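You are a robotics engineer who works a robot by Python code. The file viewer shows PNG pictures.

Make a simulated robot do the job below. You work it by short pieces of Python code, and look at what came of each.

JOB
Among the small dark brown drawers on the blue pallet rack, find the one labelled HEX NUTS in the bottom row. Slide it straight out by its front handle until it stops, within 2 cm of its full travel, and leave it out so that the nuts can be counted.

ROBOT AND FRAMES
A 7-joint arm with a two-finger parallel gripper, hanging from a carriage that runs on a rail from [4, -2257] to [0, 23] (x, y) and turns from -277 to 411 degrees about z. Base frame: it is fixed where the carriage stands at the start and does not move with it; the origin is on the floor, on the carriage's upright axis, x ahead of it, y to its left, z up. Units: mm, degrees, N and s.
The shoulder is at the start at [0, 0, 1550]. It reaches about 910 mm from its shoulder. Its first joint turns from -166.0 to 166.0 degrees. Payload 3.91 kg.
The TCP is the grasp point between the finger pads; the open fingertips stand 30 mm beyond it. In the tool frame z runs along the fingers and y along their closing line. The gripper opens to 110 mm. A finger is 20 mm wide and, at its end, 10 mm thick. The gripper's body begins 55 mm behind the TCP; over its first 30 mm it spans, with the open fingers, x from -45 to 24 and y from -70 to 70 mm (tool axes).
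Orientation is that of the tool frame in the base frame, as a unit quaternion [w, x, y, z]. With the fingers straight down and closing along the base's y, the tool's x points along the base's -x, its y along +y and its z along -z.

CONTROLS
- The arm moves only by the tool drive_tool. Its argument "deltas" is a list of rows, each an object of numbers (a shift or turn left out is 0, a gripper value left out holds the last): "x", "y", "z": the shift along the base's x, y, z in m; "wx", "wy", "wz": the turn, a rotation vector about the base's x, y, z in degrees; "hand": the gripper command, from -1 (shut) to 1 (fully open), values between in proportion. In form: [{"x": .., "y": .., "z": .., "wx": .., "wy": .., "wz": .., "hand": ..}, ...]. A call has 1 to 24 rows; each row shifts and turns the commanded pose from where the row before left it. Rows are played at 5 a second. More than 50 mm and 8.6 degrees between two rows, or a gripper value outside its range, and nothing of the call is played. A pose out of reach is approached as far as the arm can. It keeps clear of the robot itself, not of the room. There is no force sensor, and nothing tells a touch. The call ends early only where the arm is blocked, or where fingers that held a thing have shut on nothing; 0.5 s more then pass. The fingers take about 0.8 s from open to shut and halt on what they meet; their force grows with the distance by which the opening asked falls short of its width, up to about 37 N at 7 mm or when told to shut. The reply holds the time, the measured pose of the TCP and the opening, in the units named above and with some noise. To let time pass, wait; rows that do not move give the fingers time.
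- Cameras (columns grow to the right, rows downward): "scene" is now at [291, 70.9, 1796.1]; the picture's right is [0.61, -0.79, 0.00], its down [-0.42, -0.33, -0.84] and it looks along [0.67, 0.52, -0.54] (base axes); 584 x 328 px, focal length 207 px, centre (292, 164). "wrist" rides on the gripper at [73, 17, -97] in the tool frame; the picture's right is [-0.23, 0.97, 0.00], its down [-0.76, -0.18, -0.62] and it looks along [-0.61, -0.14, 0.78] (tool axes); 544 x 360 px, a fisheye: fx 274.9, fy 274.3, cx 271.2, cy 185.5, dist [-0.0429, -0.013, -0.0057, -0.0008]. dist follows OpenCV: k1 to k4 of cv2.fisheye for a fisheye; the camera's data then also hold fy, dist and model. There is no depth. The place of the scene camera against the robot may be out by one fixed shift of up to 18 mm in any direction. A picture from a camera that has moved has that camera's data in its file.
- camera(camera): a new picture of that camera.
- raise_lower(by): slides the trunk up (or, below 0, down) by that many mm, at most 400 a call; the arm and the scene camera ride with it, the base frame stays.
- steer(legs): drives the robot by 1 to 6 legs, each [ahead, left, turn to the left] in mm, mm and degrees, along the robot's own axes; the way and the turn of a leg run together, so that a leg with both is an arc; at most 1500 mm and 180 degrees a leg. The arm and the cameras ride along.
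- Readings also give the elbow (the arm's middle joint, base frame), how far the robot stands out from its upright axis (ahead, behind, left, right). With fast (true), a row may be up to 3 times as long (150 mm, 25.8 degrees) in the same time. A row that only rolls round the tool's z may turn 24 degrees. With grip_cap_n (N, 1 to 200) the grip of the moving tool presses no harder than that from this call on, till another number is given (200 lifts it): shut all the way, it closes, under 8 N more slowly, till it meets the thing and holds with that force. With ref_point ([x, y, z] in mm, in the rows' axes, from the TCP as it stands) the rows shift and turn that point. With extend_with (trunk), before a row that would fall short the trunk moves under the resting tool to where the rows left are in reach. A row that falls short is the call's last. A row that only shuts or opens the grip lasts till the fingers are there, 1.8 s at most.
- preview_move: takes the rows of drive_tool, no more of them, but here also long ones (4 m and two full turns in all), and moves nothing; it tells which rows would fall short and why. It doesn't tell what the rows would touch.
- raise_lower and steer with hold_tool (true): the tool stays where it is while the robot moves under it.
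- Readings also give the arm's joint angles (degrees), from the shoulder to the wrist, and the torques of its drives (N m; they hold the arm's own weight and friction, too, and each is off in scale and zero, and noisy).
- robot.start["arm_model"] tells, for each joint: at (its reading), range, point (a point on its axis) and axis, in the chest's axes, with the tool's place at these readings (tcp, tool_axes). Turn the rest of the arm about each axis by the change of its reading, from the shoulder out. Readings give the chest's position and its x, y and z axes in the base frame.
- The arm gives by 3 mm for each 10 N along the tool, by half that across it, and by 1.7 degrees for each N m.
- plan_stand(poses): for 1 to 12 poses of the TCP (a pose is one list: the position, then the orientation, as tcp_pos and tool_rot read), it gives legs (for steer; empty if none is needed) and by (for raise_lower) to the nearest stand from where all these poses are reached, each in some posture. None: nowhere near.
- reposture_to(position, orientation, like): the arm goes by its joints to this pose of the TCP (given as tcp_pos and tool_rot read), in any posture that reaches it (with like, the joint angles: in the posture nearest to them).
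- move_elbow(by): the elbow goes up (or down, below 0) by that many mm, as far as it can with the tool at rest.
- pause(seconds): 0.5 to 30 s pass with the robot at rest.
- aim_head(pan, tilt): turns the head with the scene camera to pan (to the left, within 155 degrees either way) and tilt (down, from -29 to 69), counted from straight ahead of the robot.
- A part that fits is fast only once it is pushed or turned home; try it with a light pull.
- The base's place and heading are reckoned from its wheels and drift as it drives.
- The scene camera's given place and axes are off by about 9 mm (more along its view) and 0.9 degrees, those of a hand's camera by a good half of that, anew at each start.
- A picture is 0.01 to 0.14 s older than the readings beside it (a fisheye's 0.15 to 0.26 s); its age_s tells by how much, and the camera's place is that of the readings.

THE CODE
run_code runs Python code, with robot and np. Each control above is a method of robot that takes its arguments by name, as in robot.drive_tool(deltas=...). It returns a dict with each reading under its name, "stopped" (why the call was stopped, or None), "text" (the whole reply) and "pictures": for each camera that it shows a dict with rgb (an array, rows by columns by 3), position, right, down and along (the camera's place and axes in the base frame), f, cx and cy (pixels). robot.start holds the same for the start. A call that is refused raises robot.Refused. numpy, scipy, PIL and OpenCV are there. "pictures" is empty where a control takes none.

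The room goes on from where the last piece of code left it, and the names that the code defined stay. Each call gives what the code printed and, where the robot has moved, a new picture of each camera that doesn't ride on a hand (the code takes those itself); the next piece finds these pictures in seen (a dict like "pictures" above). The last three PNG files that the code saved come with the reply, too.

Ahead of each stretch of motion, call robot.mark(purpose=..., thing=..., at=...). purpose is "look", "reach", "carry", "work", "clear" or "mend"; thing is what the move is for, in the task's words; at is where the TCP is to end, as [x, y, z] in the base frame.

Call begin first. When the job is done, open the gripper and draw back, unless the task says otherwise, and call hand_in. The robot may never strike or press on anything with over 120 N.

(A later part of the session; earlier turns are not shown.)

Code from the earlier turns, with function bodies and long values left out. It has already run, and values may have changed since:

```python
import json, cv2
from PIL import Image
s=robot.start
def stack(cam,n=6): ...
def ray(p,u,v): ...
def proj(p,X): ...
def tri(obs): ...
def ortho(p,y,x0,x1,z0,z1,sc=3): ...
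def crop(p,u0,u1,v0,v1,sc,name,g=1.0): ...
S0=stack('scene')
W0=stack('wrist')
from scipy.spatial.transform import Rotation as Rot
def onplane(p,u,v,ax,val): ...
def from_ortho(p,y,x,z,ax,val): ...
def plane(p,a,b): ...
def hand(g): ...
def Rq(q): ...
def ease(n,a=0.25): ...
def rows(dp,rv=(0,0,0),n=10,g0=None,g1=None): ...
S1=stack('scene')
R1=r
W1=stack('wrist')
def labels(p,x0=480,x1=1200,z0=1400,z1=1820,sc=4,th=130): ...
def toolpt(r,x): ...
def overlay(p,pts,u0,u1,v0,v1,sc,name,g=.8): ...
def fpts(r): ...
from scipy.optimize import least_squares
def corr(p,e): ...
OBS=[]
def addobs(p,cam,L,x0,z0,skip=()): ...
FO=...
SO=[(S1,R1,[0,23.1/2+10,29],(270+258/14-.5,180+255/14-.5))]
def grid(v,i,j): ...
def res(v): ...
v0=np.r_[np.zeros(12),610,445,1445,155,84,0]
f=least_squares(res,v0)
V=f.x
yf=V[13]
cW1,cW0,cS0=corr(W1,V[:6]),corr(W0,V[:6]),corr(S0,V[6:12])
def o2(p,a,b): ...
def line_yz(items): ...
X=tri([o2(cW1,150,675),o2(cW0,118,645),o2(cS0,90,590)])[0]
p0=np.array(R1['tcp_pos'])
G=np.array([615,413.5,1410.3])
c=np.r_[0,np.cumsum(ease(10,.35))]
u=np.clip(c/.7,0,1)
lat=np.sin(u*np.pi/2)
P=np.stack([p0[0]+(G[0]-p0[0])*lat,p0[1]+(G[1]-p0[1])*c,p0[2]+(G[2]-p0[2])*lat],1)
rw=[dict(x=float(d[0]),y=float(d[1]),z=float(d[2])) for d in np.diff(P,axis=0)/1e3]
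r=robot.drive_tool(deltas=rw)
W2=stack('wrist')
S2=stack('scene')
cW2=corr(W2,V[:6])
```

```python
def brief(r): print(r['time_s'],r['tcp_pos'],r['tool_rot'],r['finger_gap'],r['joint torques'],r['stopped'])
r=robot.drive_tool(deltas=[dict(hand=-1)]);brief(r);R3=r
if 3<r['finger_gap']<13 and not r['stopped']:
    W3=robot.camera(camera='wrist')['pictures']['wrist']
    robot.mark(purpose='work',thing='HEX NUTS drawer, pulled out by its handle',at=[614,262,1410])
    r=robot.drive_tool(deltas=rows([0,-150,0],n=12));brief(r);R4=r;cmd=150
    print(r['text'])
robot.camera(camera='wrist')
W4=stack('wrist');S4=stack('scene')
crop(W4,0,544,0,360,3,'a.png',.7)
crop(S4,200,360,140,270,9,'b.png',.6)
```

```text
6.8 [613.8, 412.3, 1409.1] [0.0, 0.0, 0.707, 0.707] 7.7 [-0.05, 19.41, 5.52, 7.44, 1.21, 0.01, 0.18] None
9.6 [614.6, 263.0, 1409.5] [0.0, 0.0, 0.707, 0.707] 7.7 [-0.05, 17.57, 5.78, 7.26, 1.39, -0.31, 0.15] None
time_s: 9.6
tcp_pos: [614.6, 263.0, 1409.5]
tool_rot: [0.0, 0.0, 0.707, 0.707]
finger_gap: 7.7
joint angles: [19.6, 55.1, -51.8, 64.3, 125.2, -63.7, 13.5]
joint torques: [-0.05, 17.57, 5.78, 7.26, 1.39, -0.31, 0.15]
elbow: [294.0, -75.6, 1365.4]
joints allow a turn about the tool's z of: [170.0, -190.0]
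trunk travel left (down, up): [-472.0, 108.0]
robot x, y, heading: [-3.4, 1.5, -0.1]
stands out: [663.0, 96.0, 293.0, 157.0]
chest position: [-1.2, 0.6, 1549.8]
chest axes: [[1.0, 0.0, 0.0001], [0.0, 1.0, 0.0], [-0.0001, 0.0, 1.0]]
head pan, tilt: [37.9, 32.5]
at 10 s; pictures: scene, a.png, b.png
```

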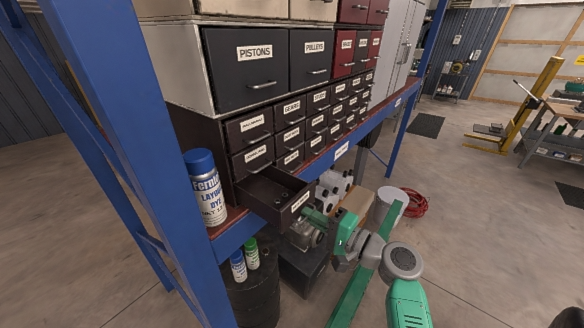

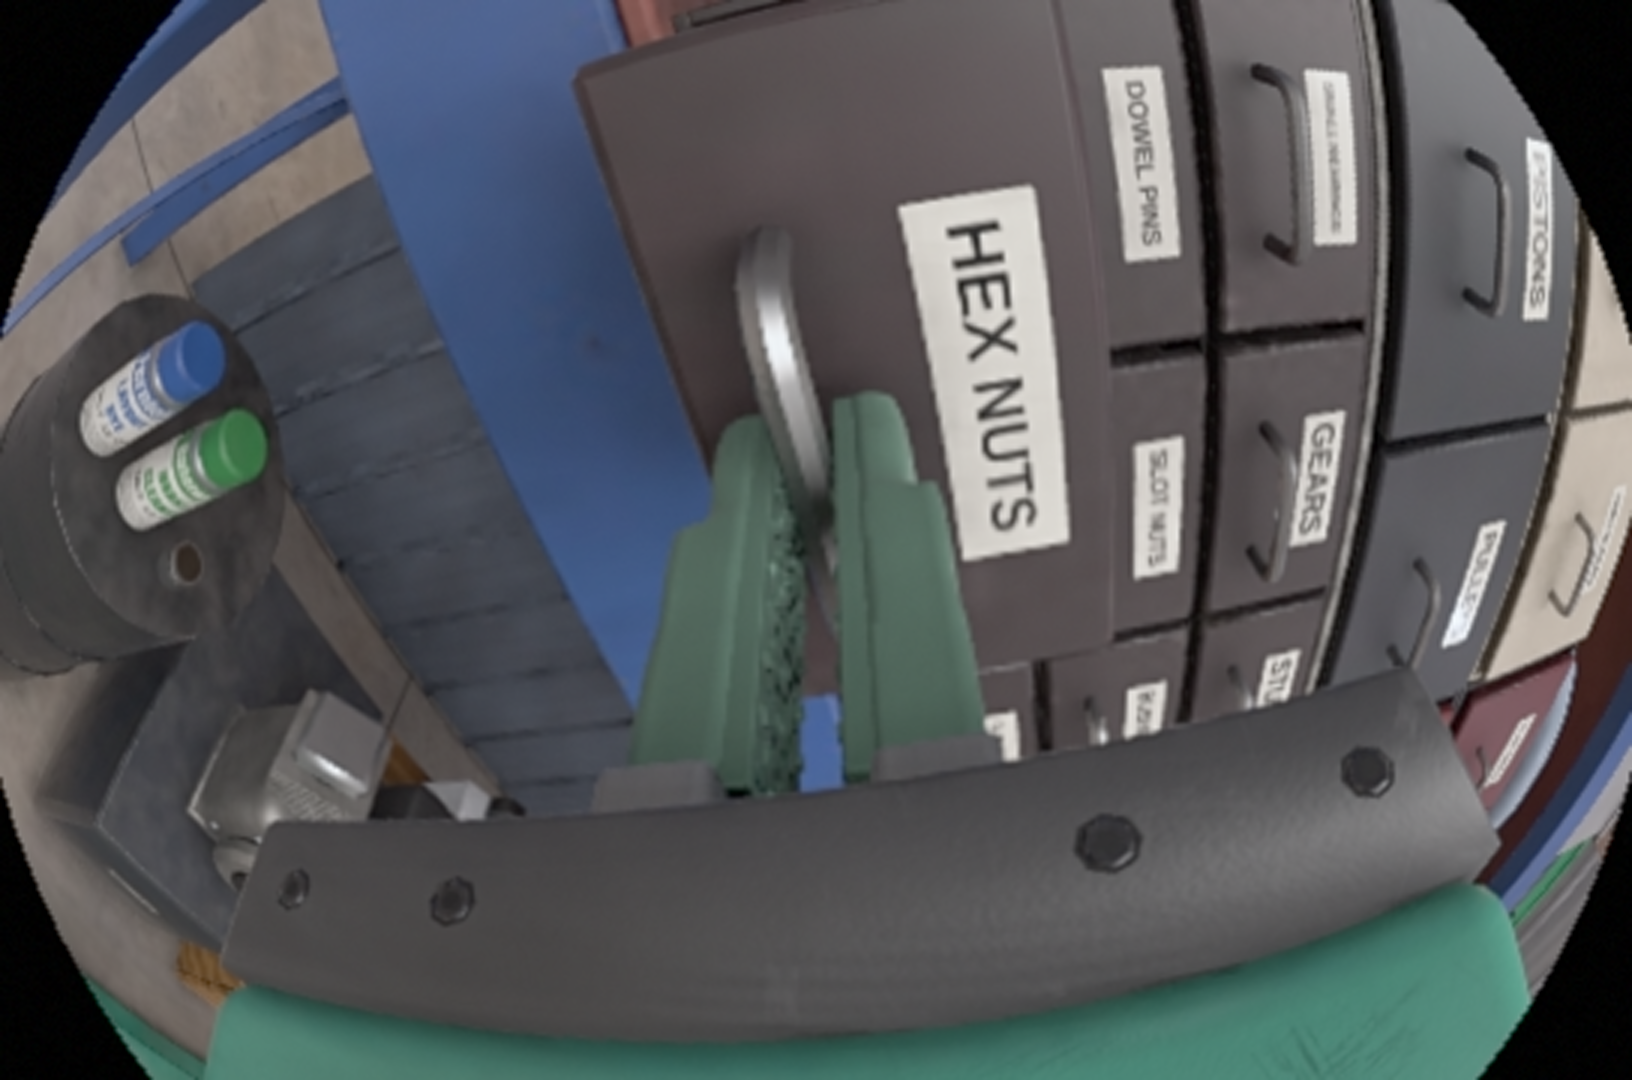

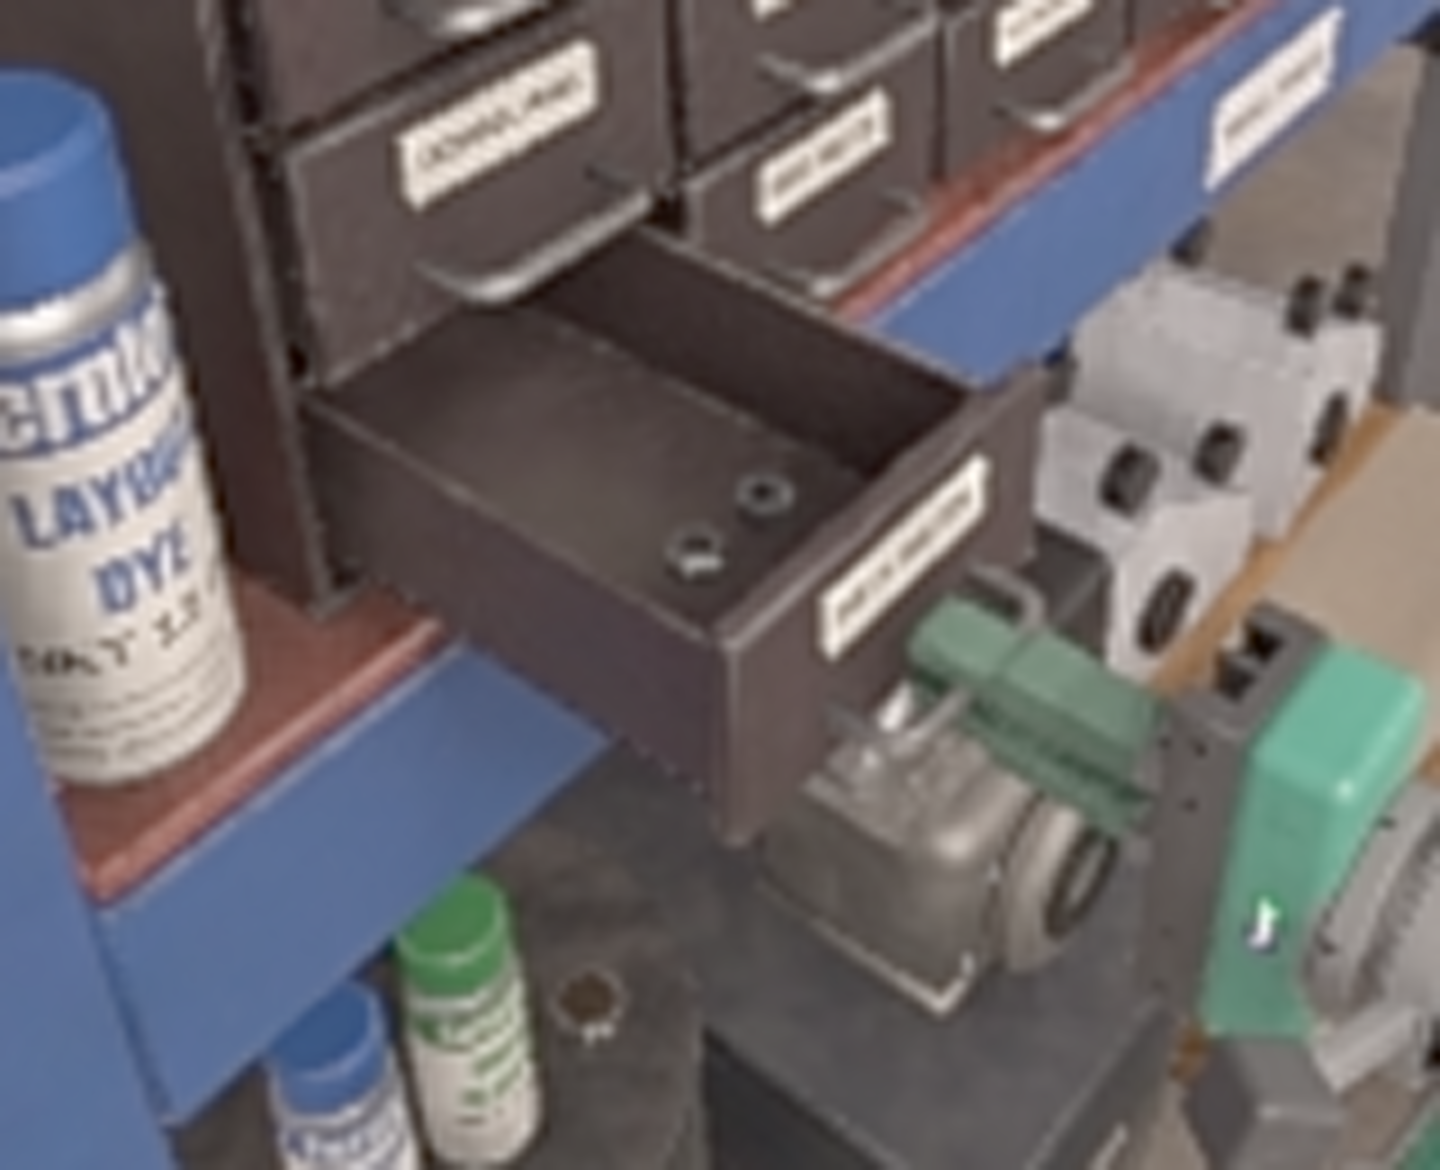

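```python
def labpos(p):
    g=p['rgb'].astype(np.float32).mean(2);T=W4['rgb'].astype(np.float32).mean(2)[70:175,312:350]
    m=cv2.matchTemplate(g[20:220,280:390],T,cv2.TM_CCOEFF_NORMED);_,mx,_,l=cv2.minMaxLoc(m)
    return l[0]+280-312,l[1]+20-70,round(mx,2)
def pull(nmax,step=20):
    global cmd,r
    for k in range(nmax):
        y0=r['tcp_pos'][1]
        r=robot.drive_tool(deltas=[dict(y=-step/2e3)]*2);cmd+=step;print(cmd,end=' ');brief(r)
        if r['stopped'] or abs(r['joint torques'][0])>5 or y0-r['tcp_pos'][1]<step-4 or r['finger_gap']<5:
            print('resistance');break
robot.mark(purpose='work',thing='HEX NUTS drawer, pulled out to its stop',at=[614,182,1410])
pull(4)
robot.camera(camera='wrist')
W5=stack('wrist');S5=stack('scene');print(labpos(W5))
crop(W5,0,544,0,360,3,'a.png',.7)
crop(S5,200,380,140,280,8,'b.png',.6)
```

```text
170 10.4 [615.0, 243.9, 1409.3] [0.0, 0.0, 0.707, 0.707] 7.7 [0.26, 18.87, 6.96, 8.81, 2.09, -0.08, 0.15] None
190 11.2 [614.7, 225.5, 1409.3] [0.0, 0.0, 0.707, 0.707] 7.7 [1.18, 17.84, 6.27, 7.74, 1.54, -0.17, 0.08] None
210 12.0 [614.2, 203.3, 1409.2] [0.0, 0.0, 0.707, 0.707] 7.7 [-0.7, 17.46, 6.01, 7.91, 1.66, -0.74, 0.12] None
230 12.8 [614.3, 183.4, 1411.4] [0.0, 0.0, 0.707, 0.707] 7.7 [-0.17, 16.46, 4.86, 8.27, 1.24, -1.14, 0.07] None
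(0, 0, 1.0)
at 13 s; pictures: scene, a.png, b.png
```

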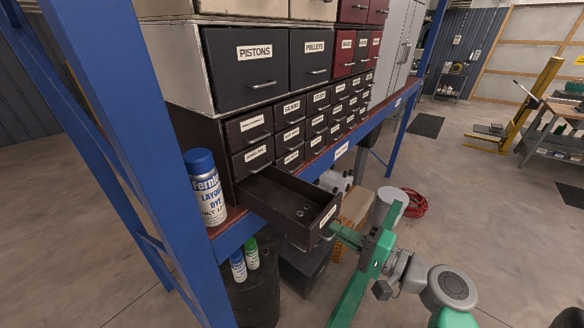

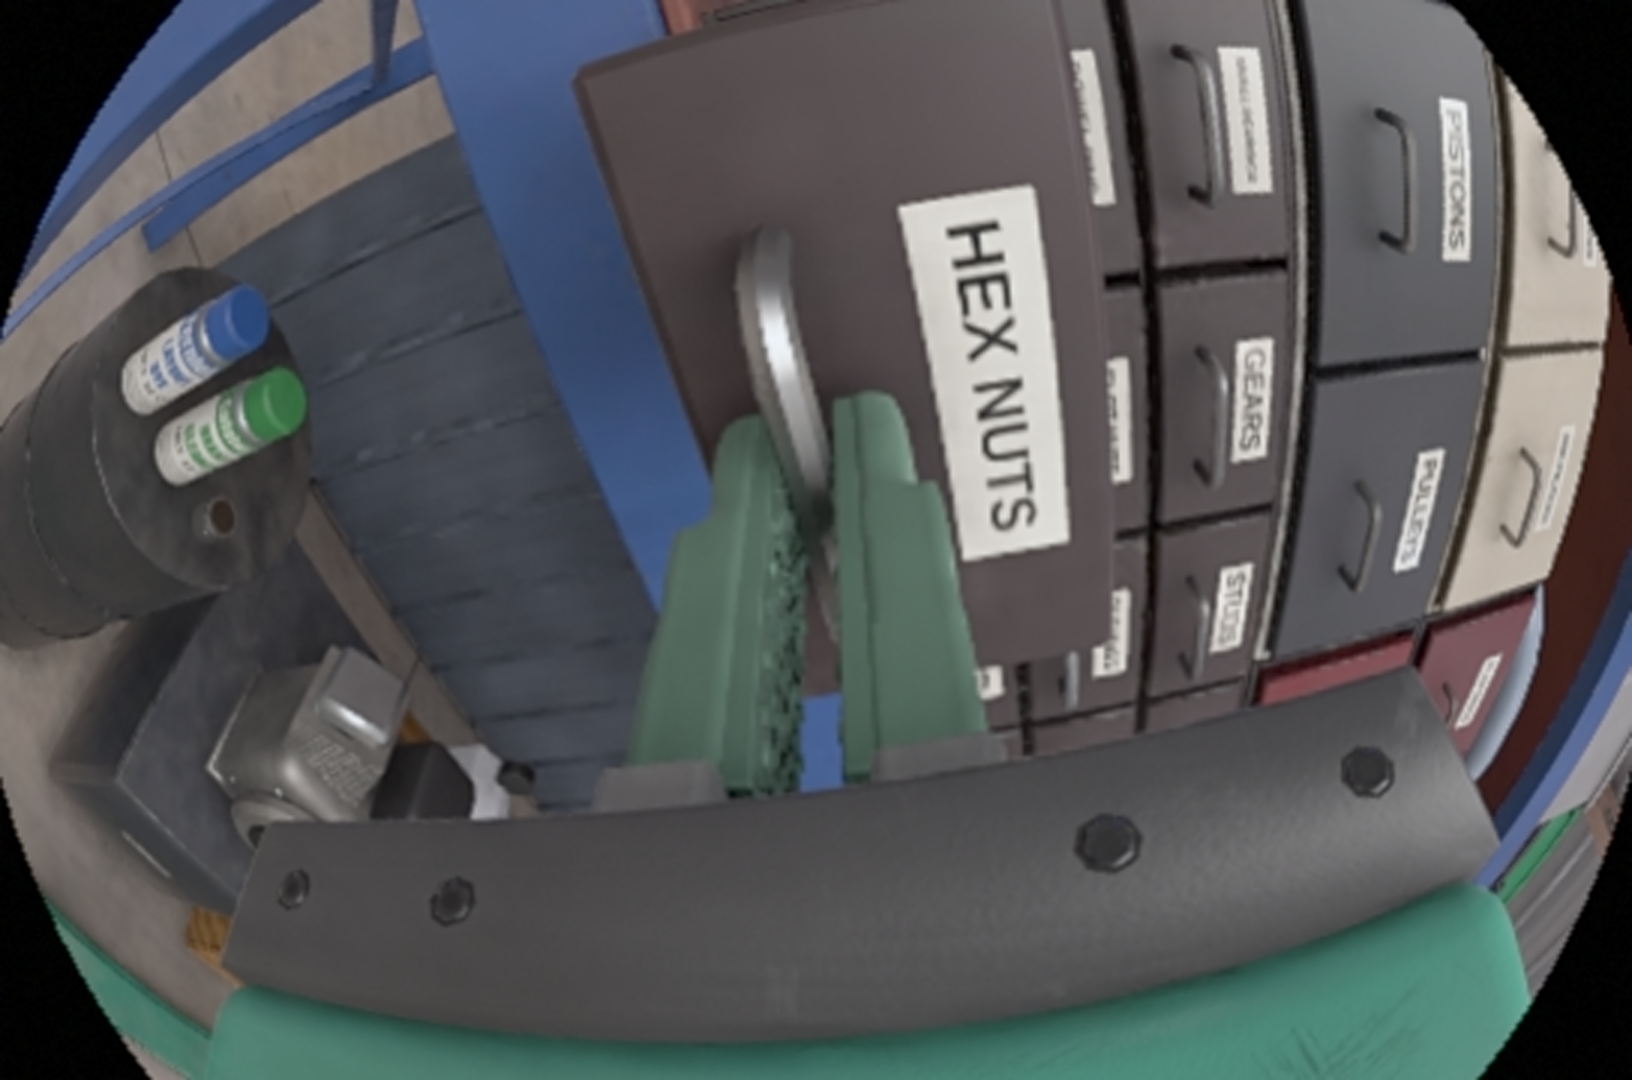

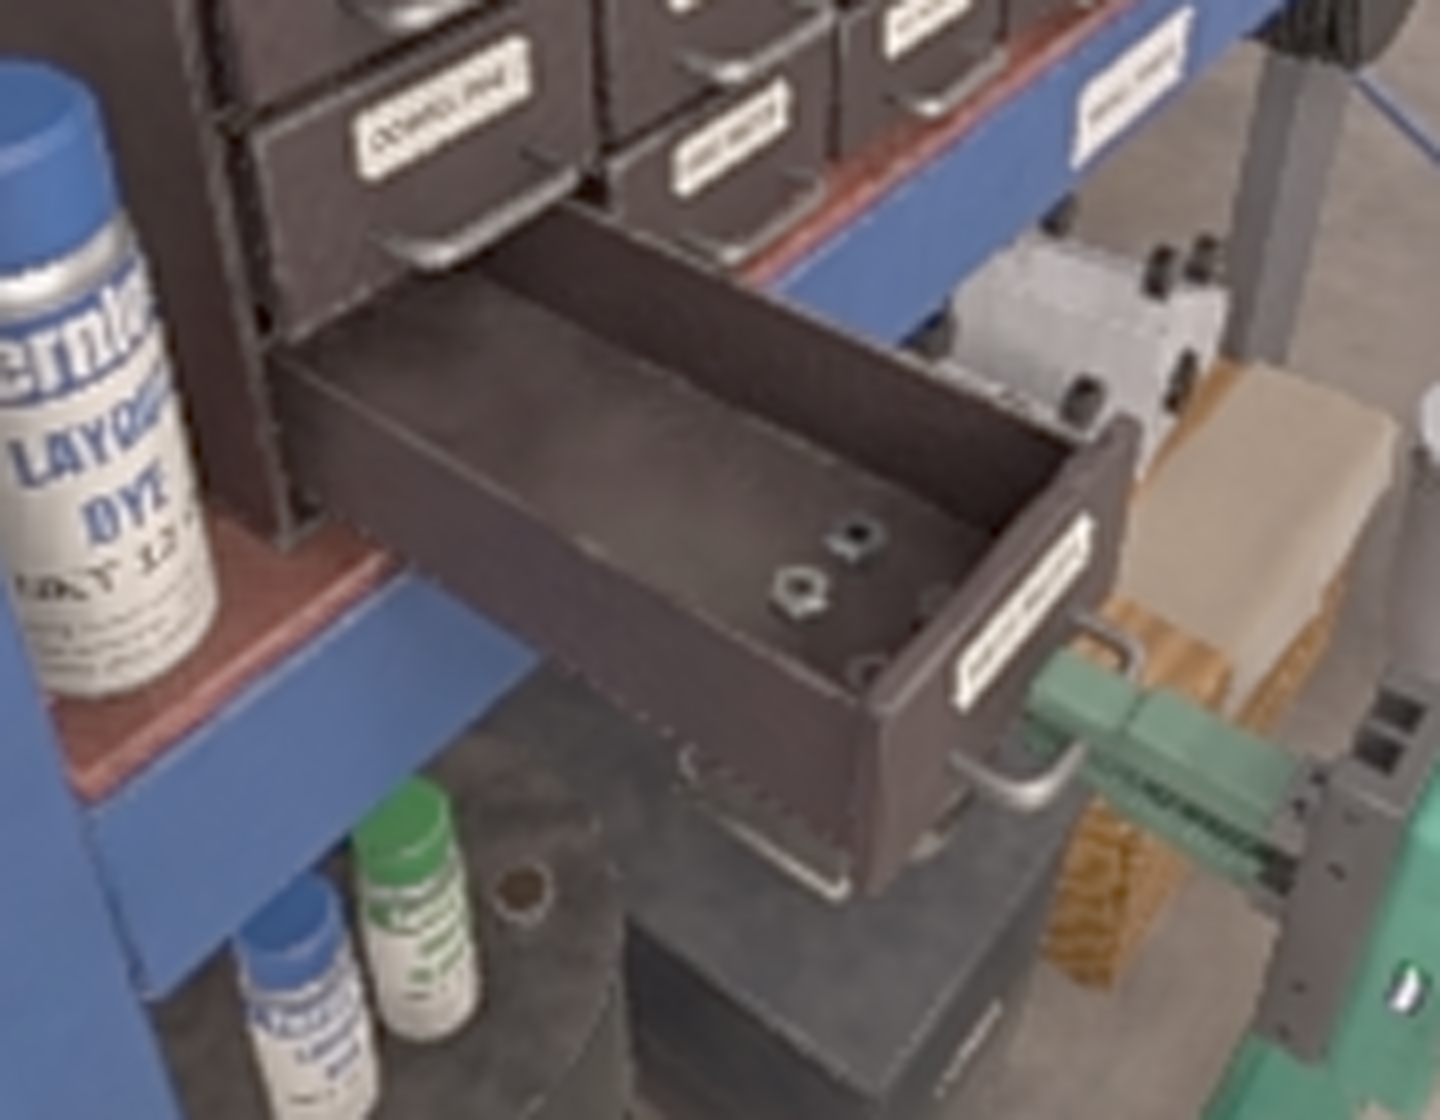

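```python
print(robot.preview_move(deltas=[dict(y=-.05)]*5)['text'])
robot.mark(purpose='work',thing='HEX NUTS drawer, pulled out to its stop',at=[614,123,1410])
pull(3)
robot.camera(camera='wrist')
W6=stack('wrist');S6=stack('scene');print(labpos(W6))
crop(W6,0,544,0,360,3,'a.png',.7)
crop(S6,200,400,140,290,7,'b.png',.6)
```

```text
every row is in reach
250 13.5 [615.0, 172.5, 1410.0] [0.0, 0.0, 0.707, 0.707] 7.7 [10.04, 18.3, 9.59, 6.0, 2.09, -1.92, 0.05] None
resistance
(0, 0, 1.0)
at 14 s; pictures: scene, a.png, b.png
```

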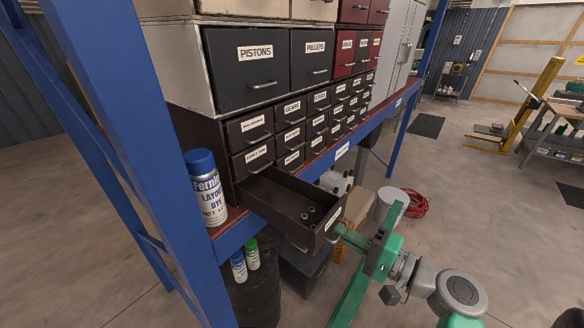

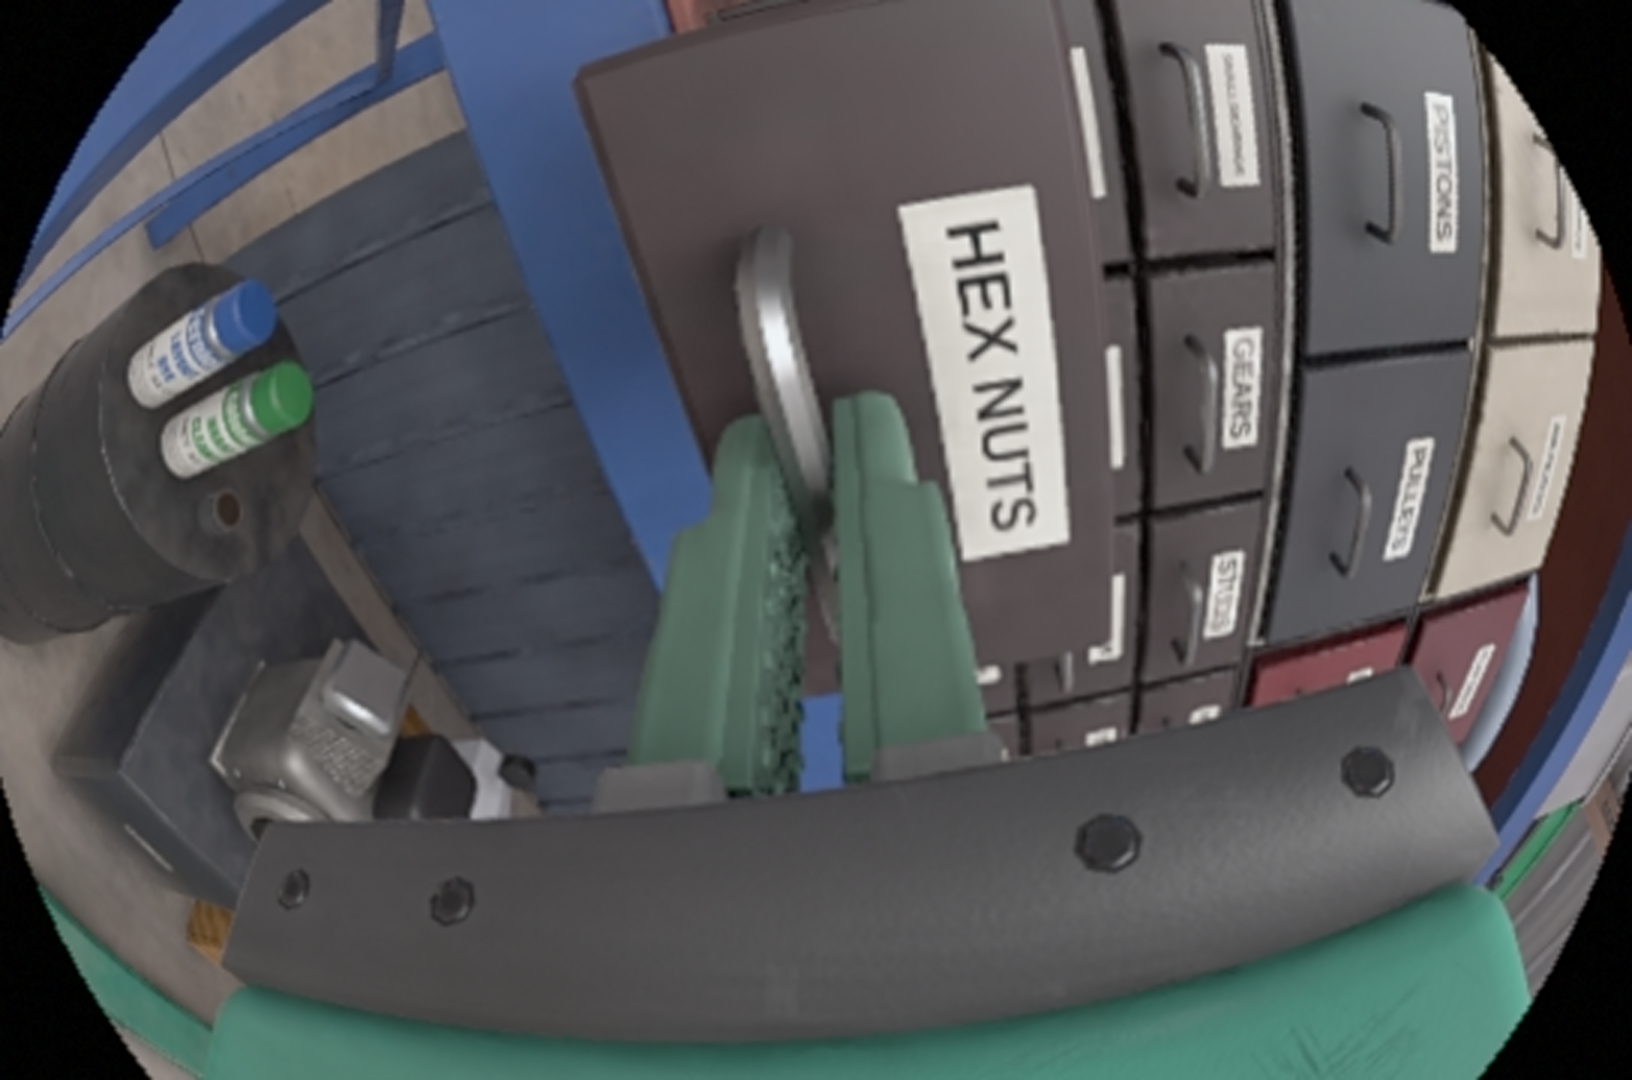

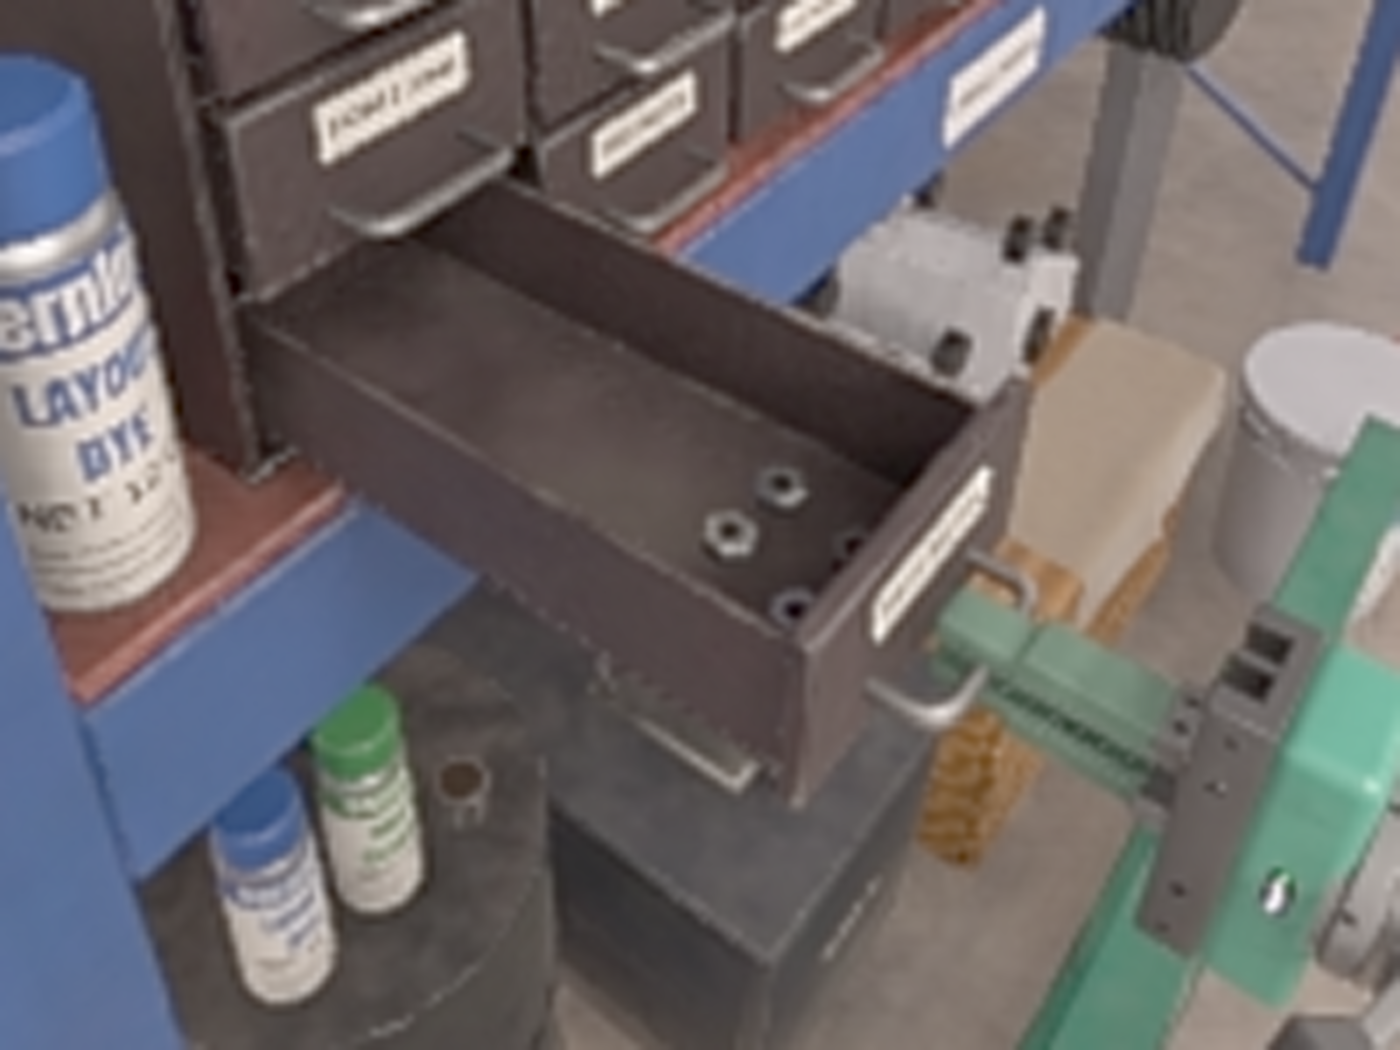

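```python
R6=r
robot.mark(purpose='work',thing='HEX NUTS drawer, light pull against its stop',at=[615,172,1410])
r=robot.drive_tool(deltas=[dict(y=-.004)]*2);cmd+=8;print(r['text']);R7=r
robot.camera(camera='wrist')
W7=stack('wrist');S7=stack('scene');print(labpos(W7))
def shift(a,b,u0,u1,v0,v1):
    A=a['rgb'].astype(np.float32).mean(2)[v0:v1,u0:u1];B=b['rgb'].astype(np.float32).mean(2)[v0:v1,u0:u1]
    _,M=cv2.findTransformECC(A,B,np.eye(2,3,dtype=np.float32),cv2.MOTION_TRANSLATION,(3,100,1e-6),None,3);return M[:,2]
print('wrist cabinet 5->6',shift(W5,W6,390,500,20,200),'6->7',shift(W6,W7,390,500,20,200))
print('scene label',shift(S6,S7,318,346,200,236),'cabinet',shift(S6,S7,225,330,90,160))
crop(S7,200,400,140,290,7,'b.png',.6)
```

```text
time_s: 14.3
tcp_pos: [615.0, 172.4, 1410.0]
tool_rot: [0.0, 0.0, 0.705, 0.709]
finger_gap: 7.9
joint angles: [28.7, 54.9, -52.4, 64.9, 127.5, -71.9, 12.7]
joint torques: [20.33, 17.83, 11.8, 2.69, 1.82, -2.41, 0.14]
elbow: [280.0, -120.4, 1362.7]
joints allow a turn about the tool's z of: [170.0, -190.0]
trunk travel left (down, up): [-472.0, 108.0]
robot x, y, heading: [-3.4, 1.7, -0.1]
stands out: [661.0, 98.0, 203.0, 197.0]
chest position: [0.3, 2.1, 1549.9]
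chest axes: [[1.0, 0.0007, 0.0011], [-0.0007, 1.0, 0.003], [-0.0011, -0.003, 1.0]]
head pan, tilt: [37.9, 32.5]
(0, 0, 0.99)
wrist cabinet 5->6 [-3.91 -3.04] 6->7 [-0.37  0.24]
scene label [0.12 0.69] cabinet [0.09 0.59]
at 14 s; pictures: scene, b.png
```

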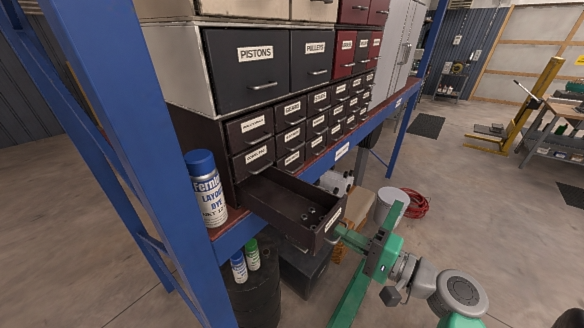

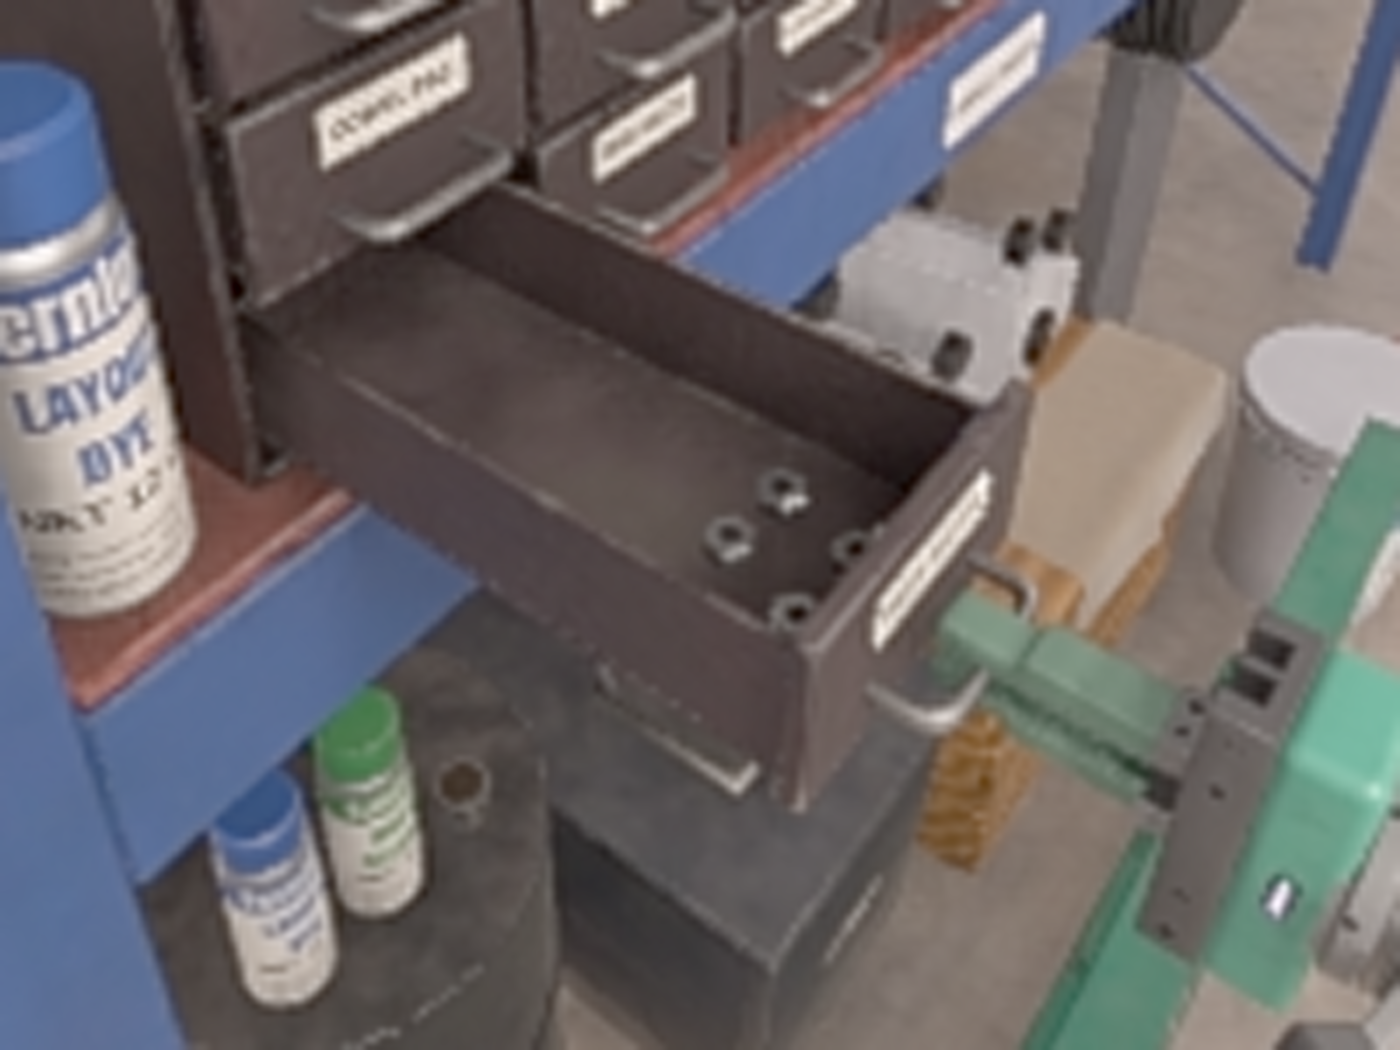

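```python
robot.mark(purpose='clear',thing='front handle of the HEX NUTS drawer',at=[615,58,1410])
rw=[dict(y=.007),dict(y=.006),dict(hand=hand(40))]+rows([0,-110,0],n=7,g0=40,g1=110)
r=robot.drive_tool(deltas=rw);print(r['text']);R8=r
import time;time.sleep(1.5)
robot.camera(camera='wrist')
W8=stack('wrist');S8=stack('scene')
print('scene drawer',shift(S7,S8,290,318,204,250),'cabinet',shift(S7,S8,225,330,90,160),'cabinet vs start',shift(S1,S8,180,370,20,160))
cW8=corr(W8,V[:6]);cS8=corr(S8,V[6:12])
L=grid(V,0,0)+[0,-240,0]
pts=[L+[a,0,b] for a in(-37.3,37.3) for b in(-11.2,11.2)]
overlay(cW8,pts,0,544,0,360,3,'a.png')
overlay(cS8,pts,170,420,90,300,6,'b.png',.7)
```

```text
time_s: 17.0
tcp_pos: [613.1, 59.3, 1409.7]
tool_rot: [0.003, 0.001, 0.706, 0.708]
finger_gap: 110.0
joint angles: [36.0, 56.4, -49.9, 59.7, 129.4, -83.6, 10.6]
joint torques: [-0.47, 18.4, 5.48, 7.07, 1.31, 0.09, 0.07]
elbow: [266.6, -160.0, 1372.2]
joints allow a turn about the tool's z of: [170.0, -190.0]
trunk travel left (down, up): [-472.0, 108.0]
robot x, y, heading: [-3.4, 1.5, -0.1]
stands out: [658.0, 99.0, 134.0, 237.0]
chest position: [-0.2, -0.4, 1549.3]
chest axes: [[1.0, 0.0, 0.0], [0.0, 1.0, 0.0], [0.0, 0.0, 1.0]]
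head pan, tilt: [37.9, 32.5]
scene drawer [-0.75 -1.08] cabinet [-0.69 -0.78] cabinet vs start [ 0.07 -0.04]
at 17 s; pictures: scene, a.png, b.png
```

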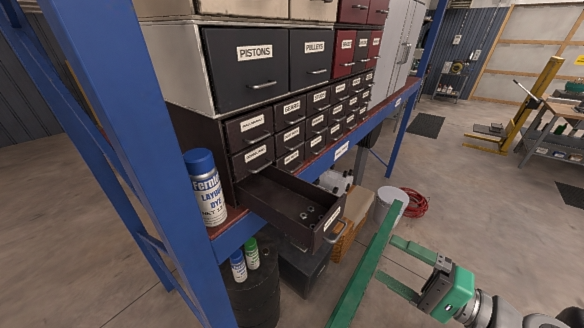

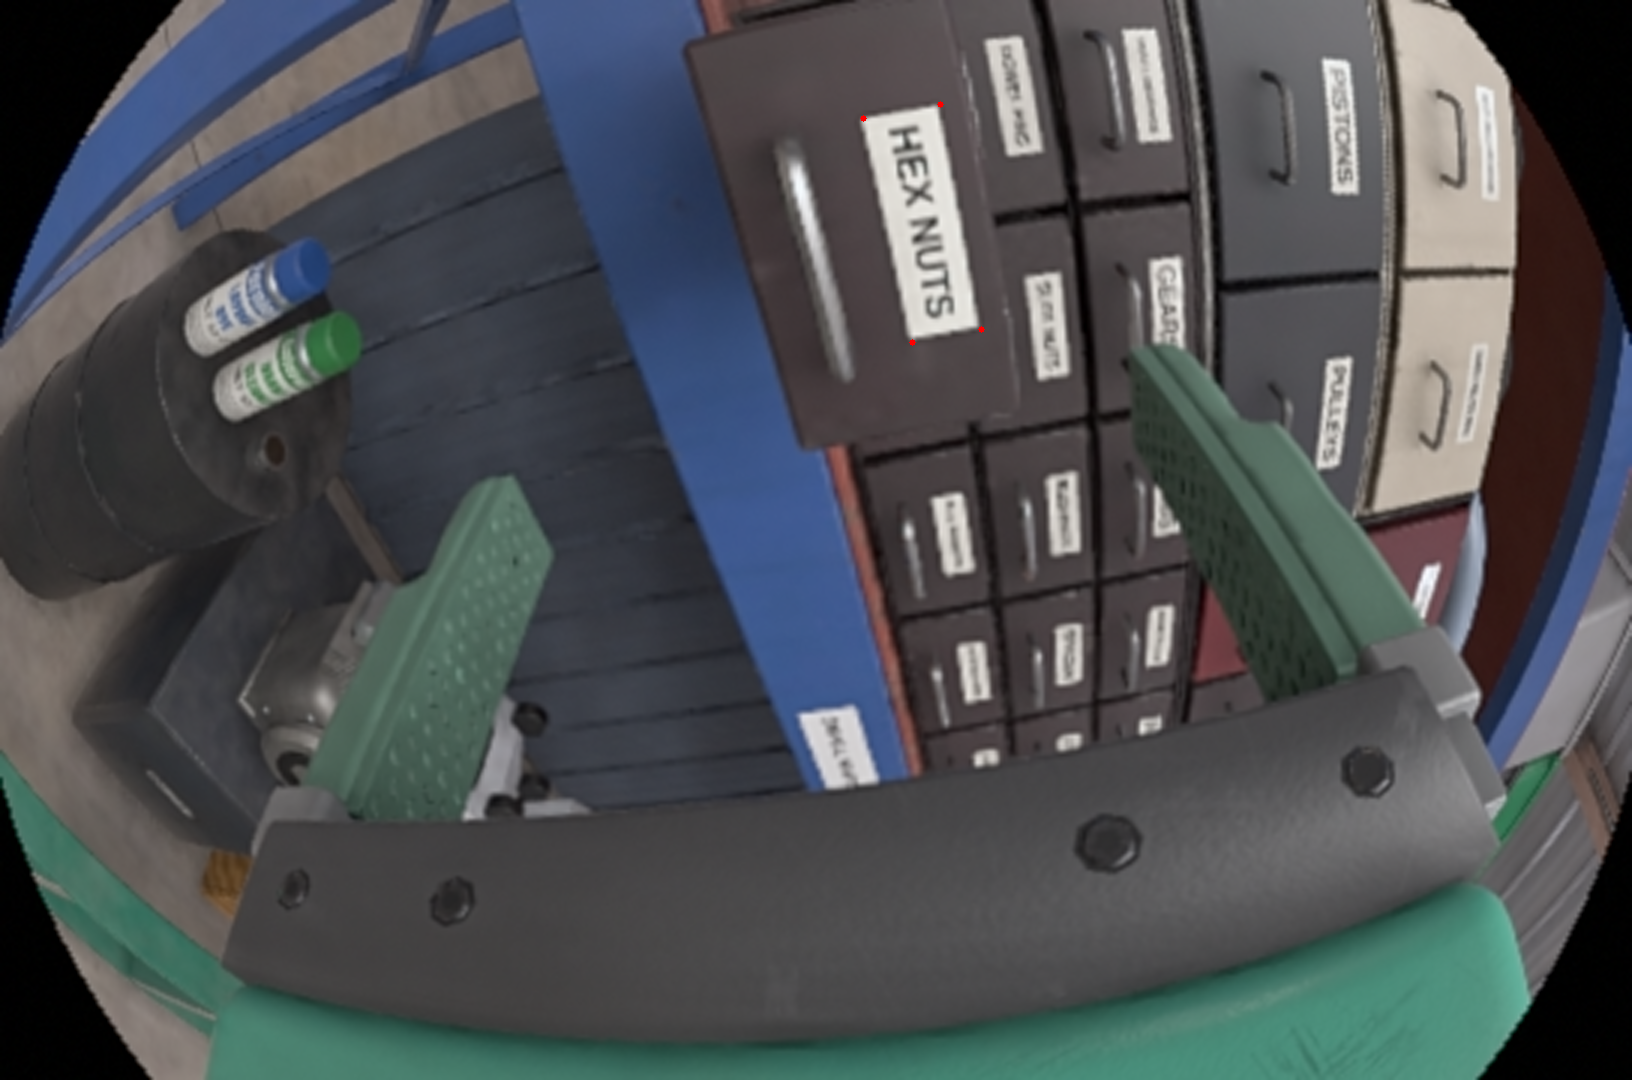

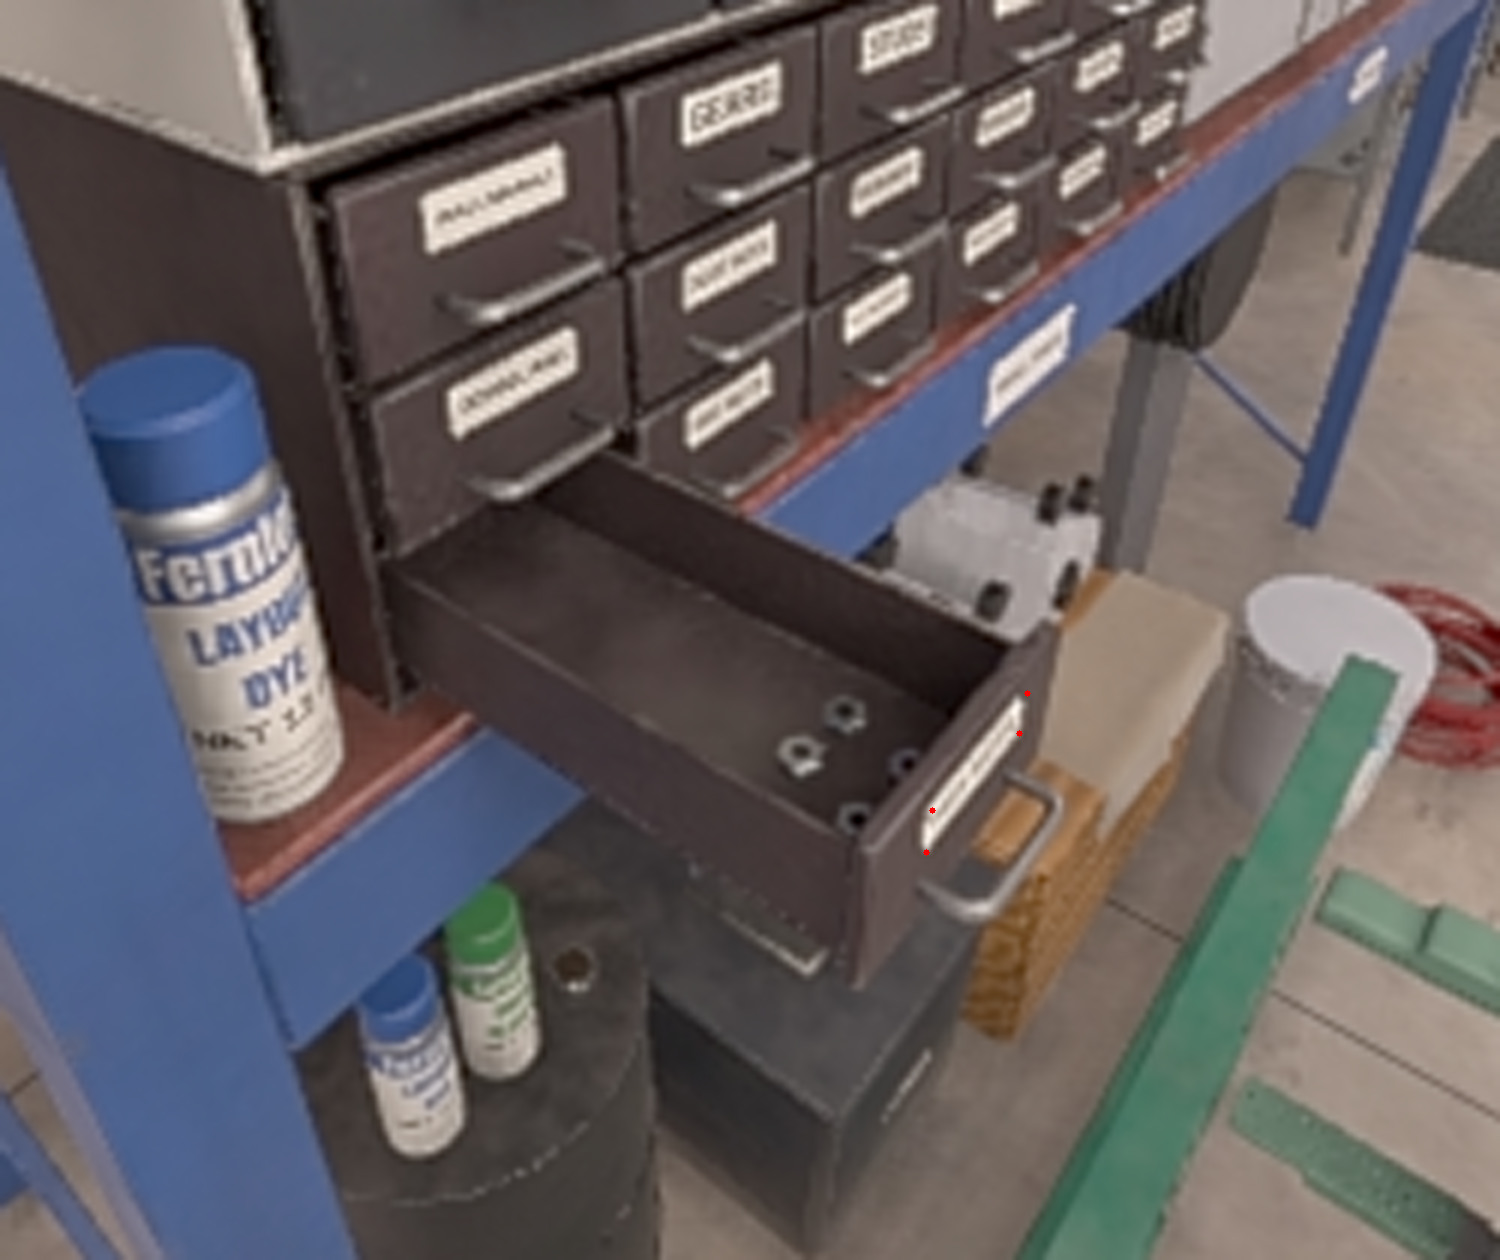

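Request:
hand_in()

```text
Handed in.
```

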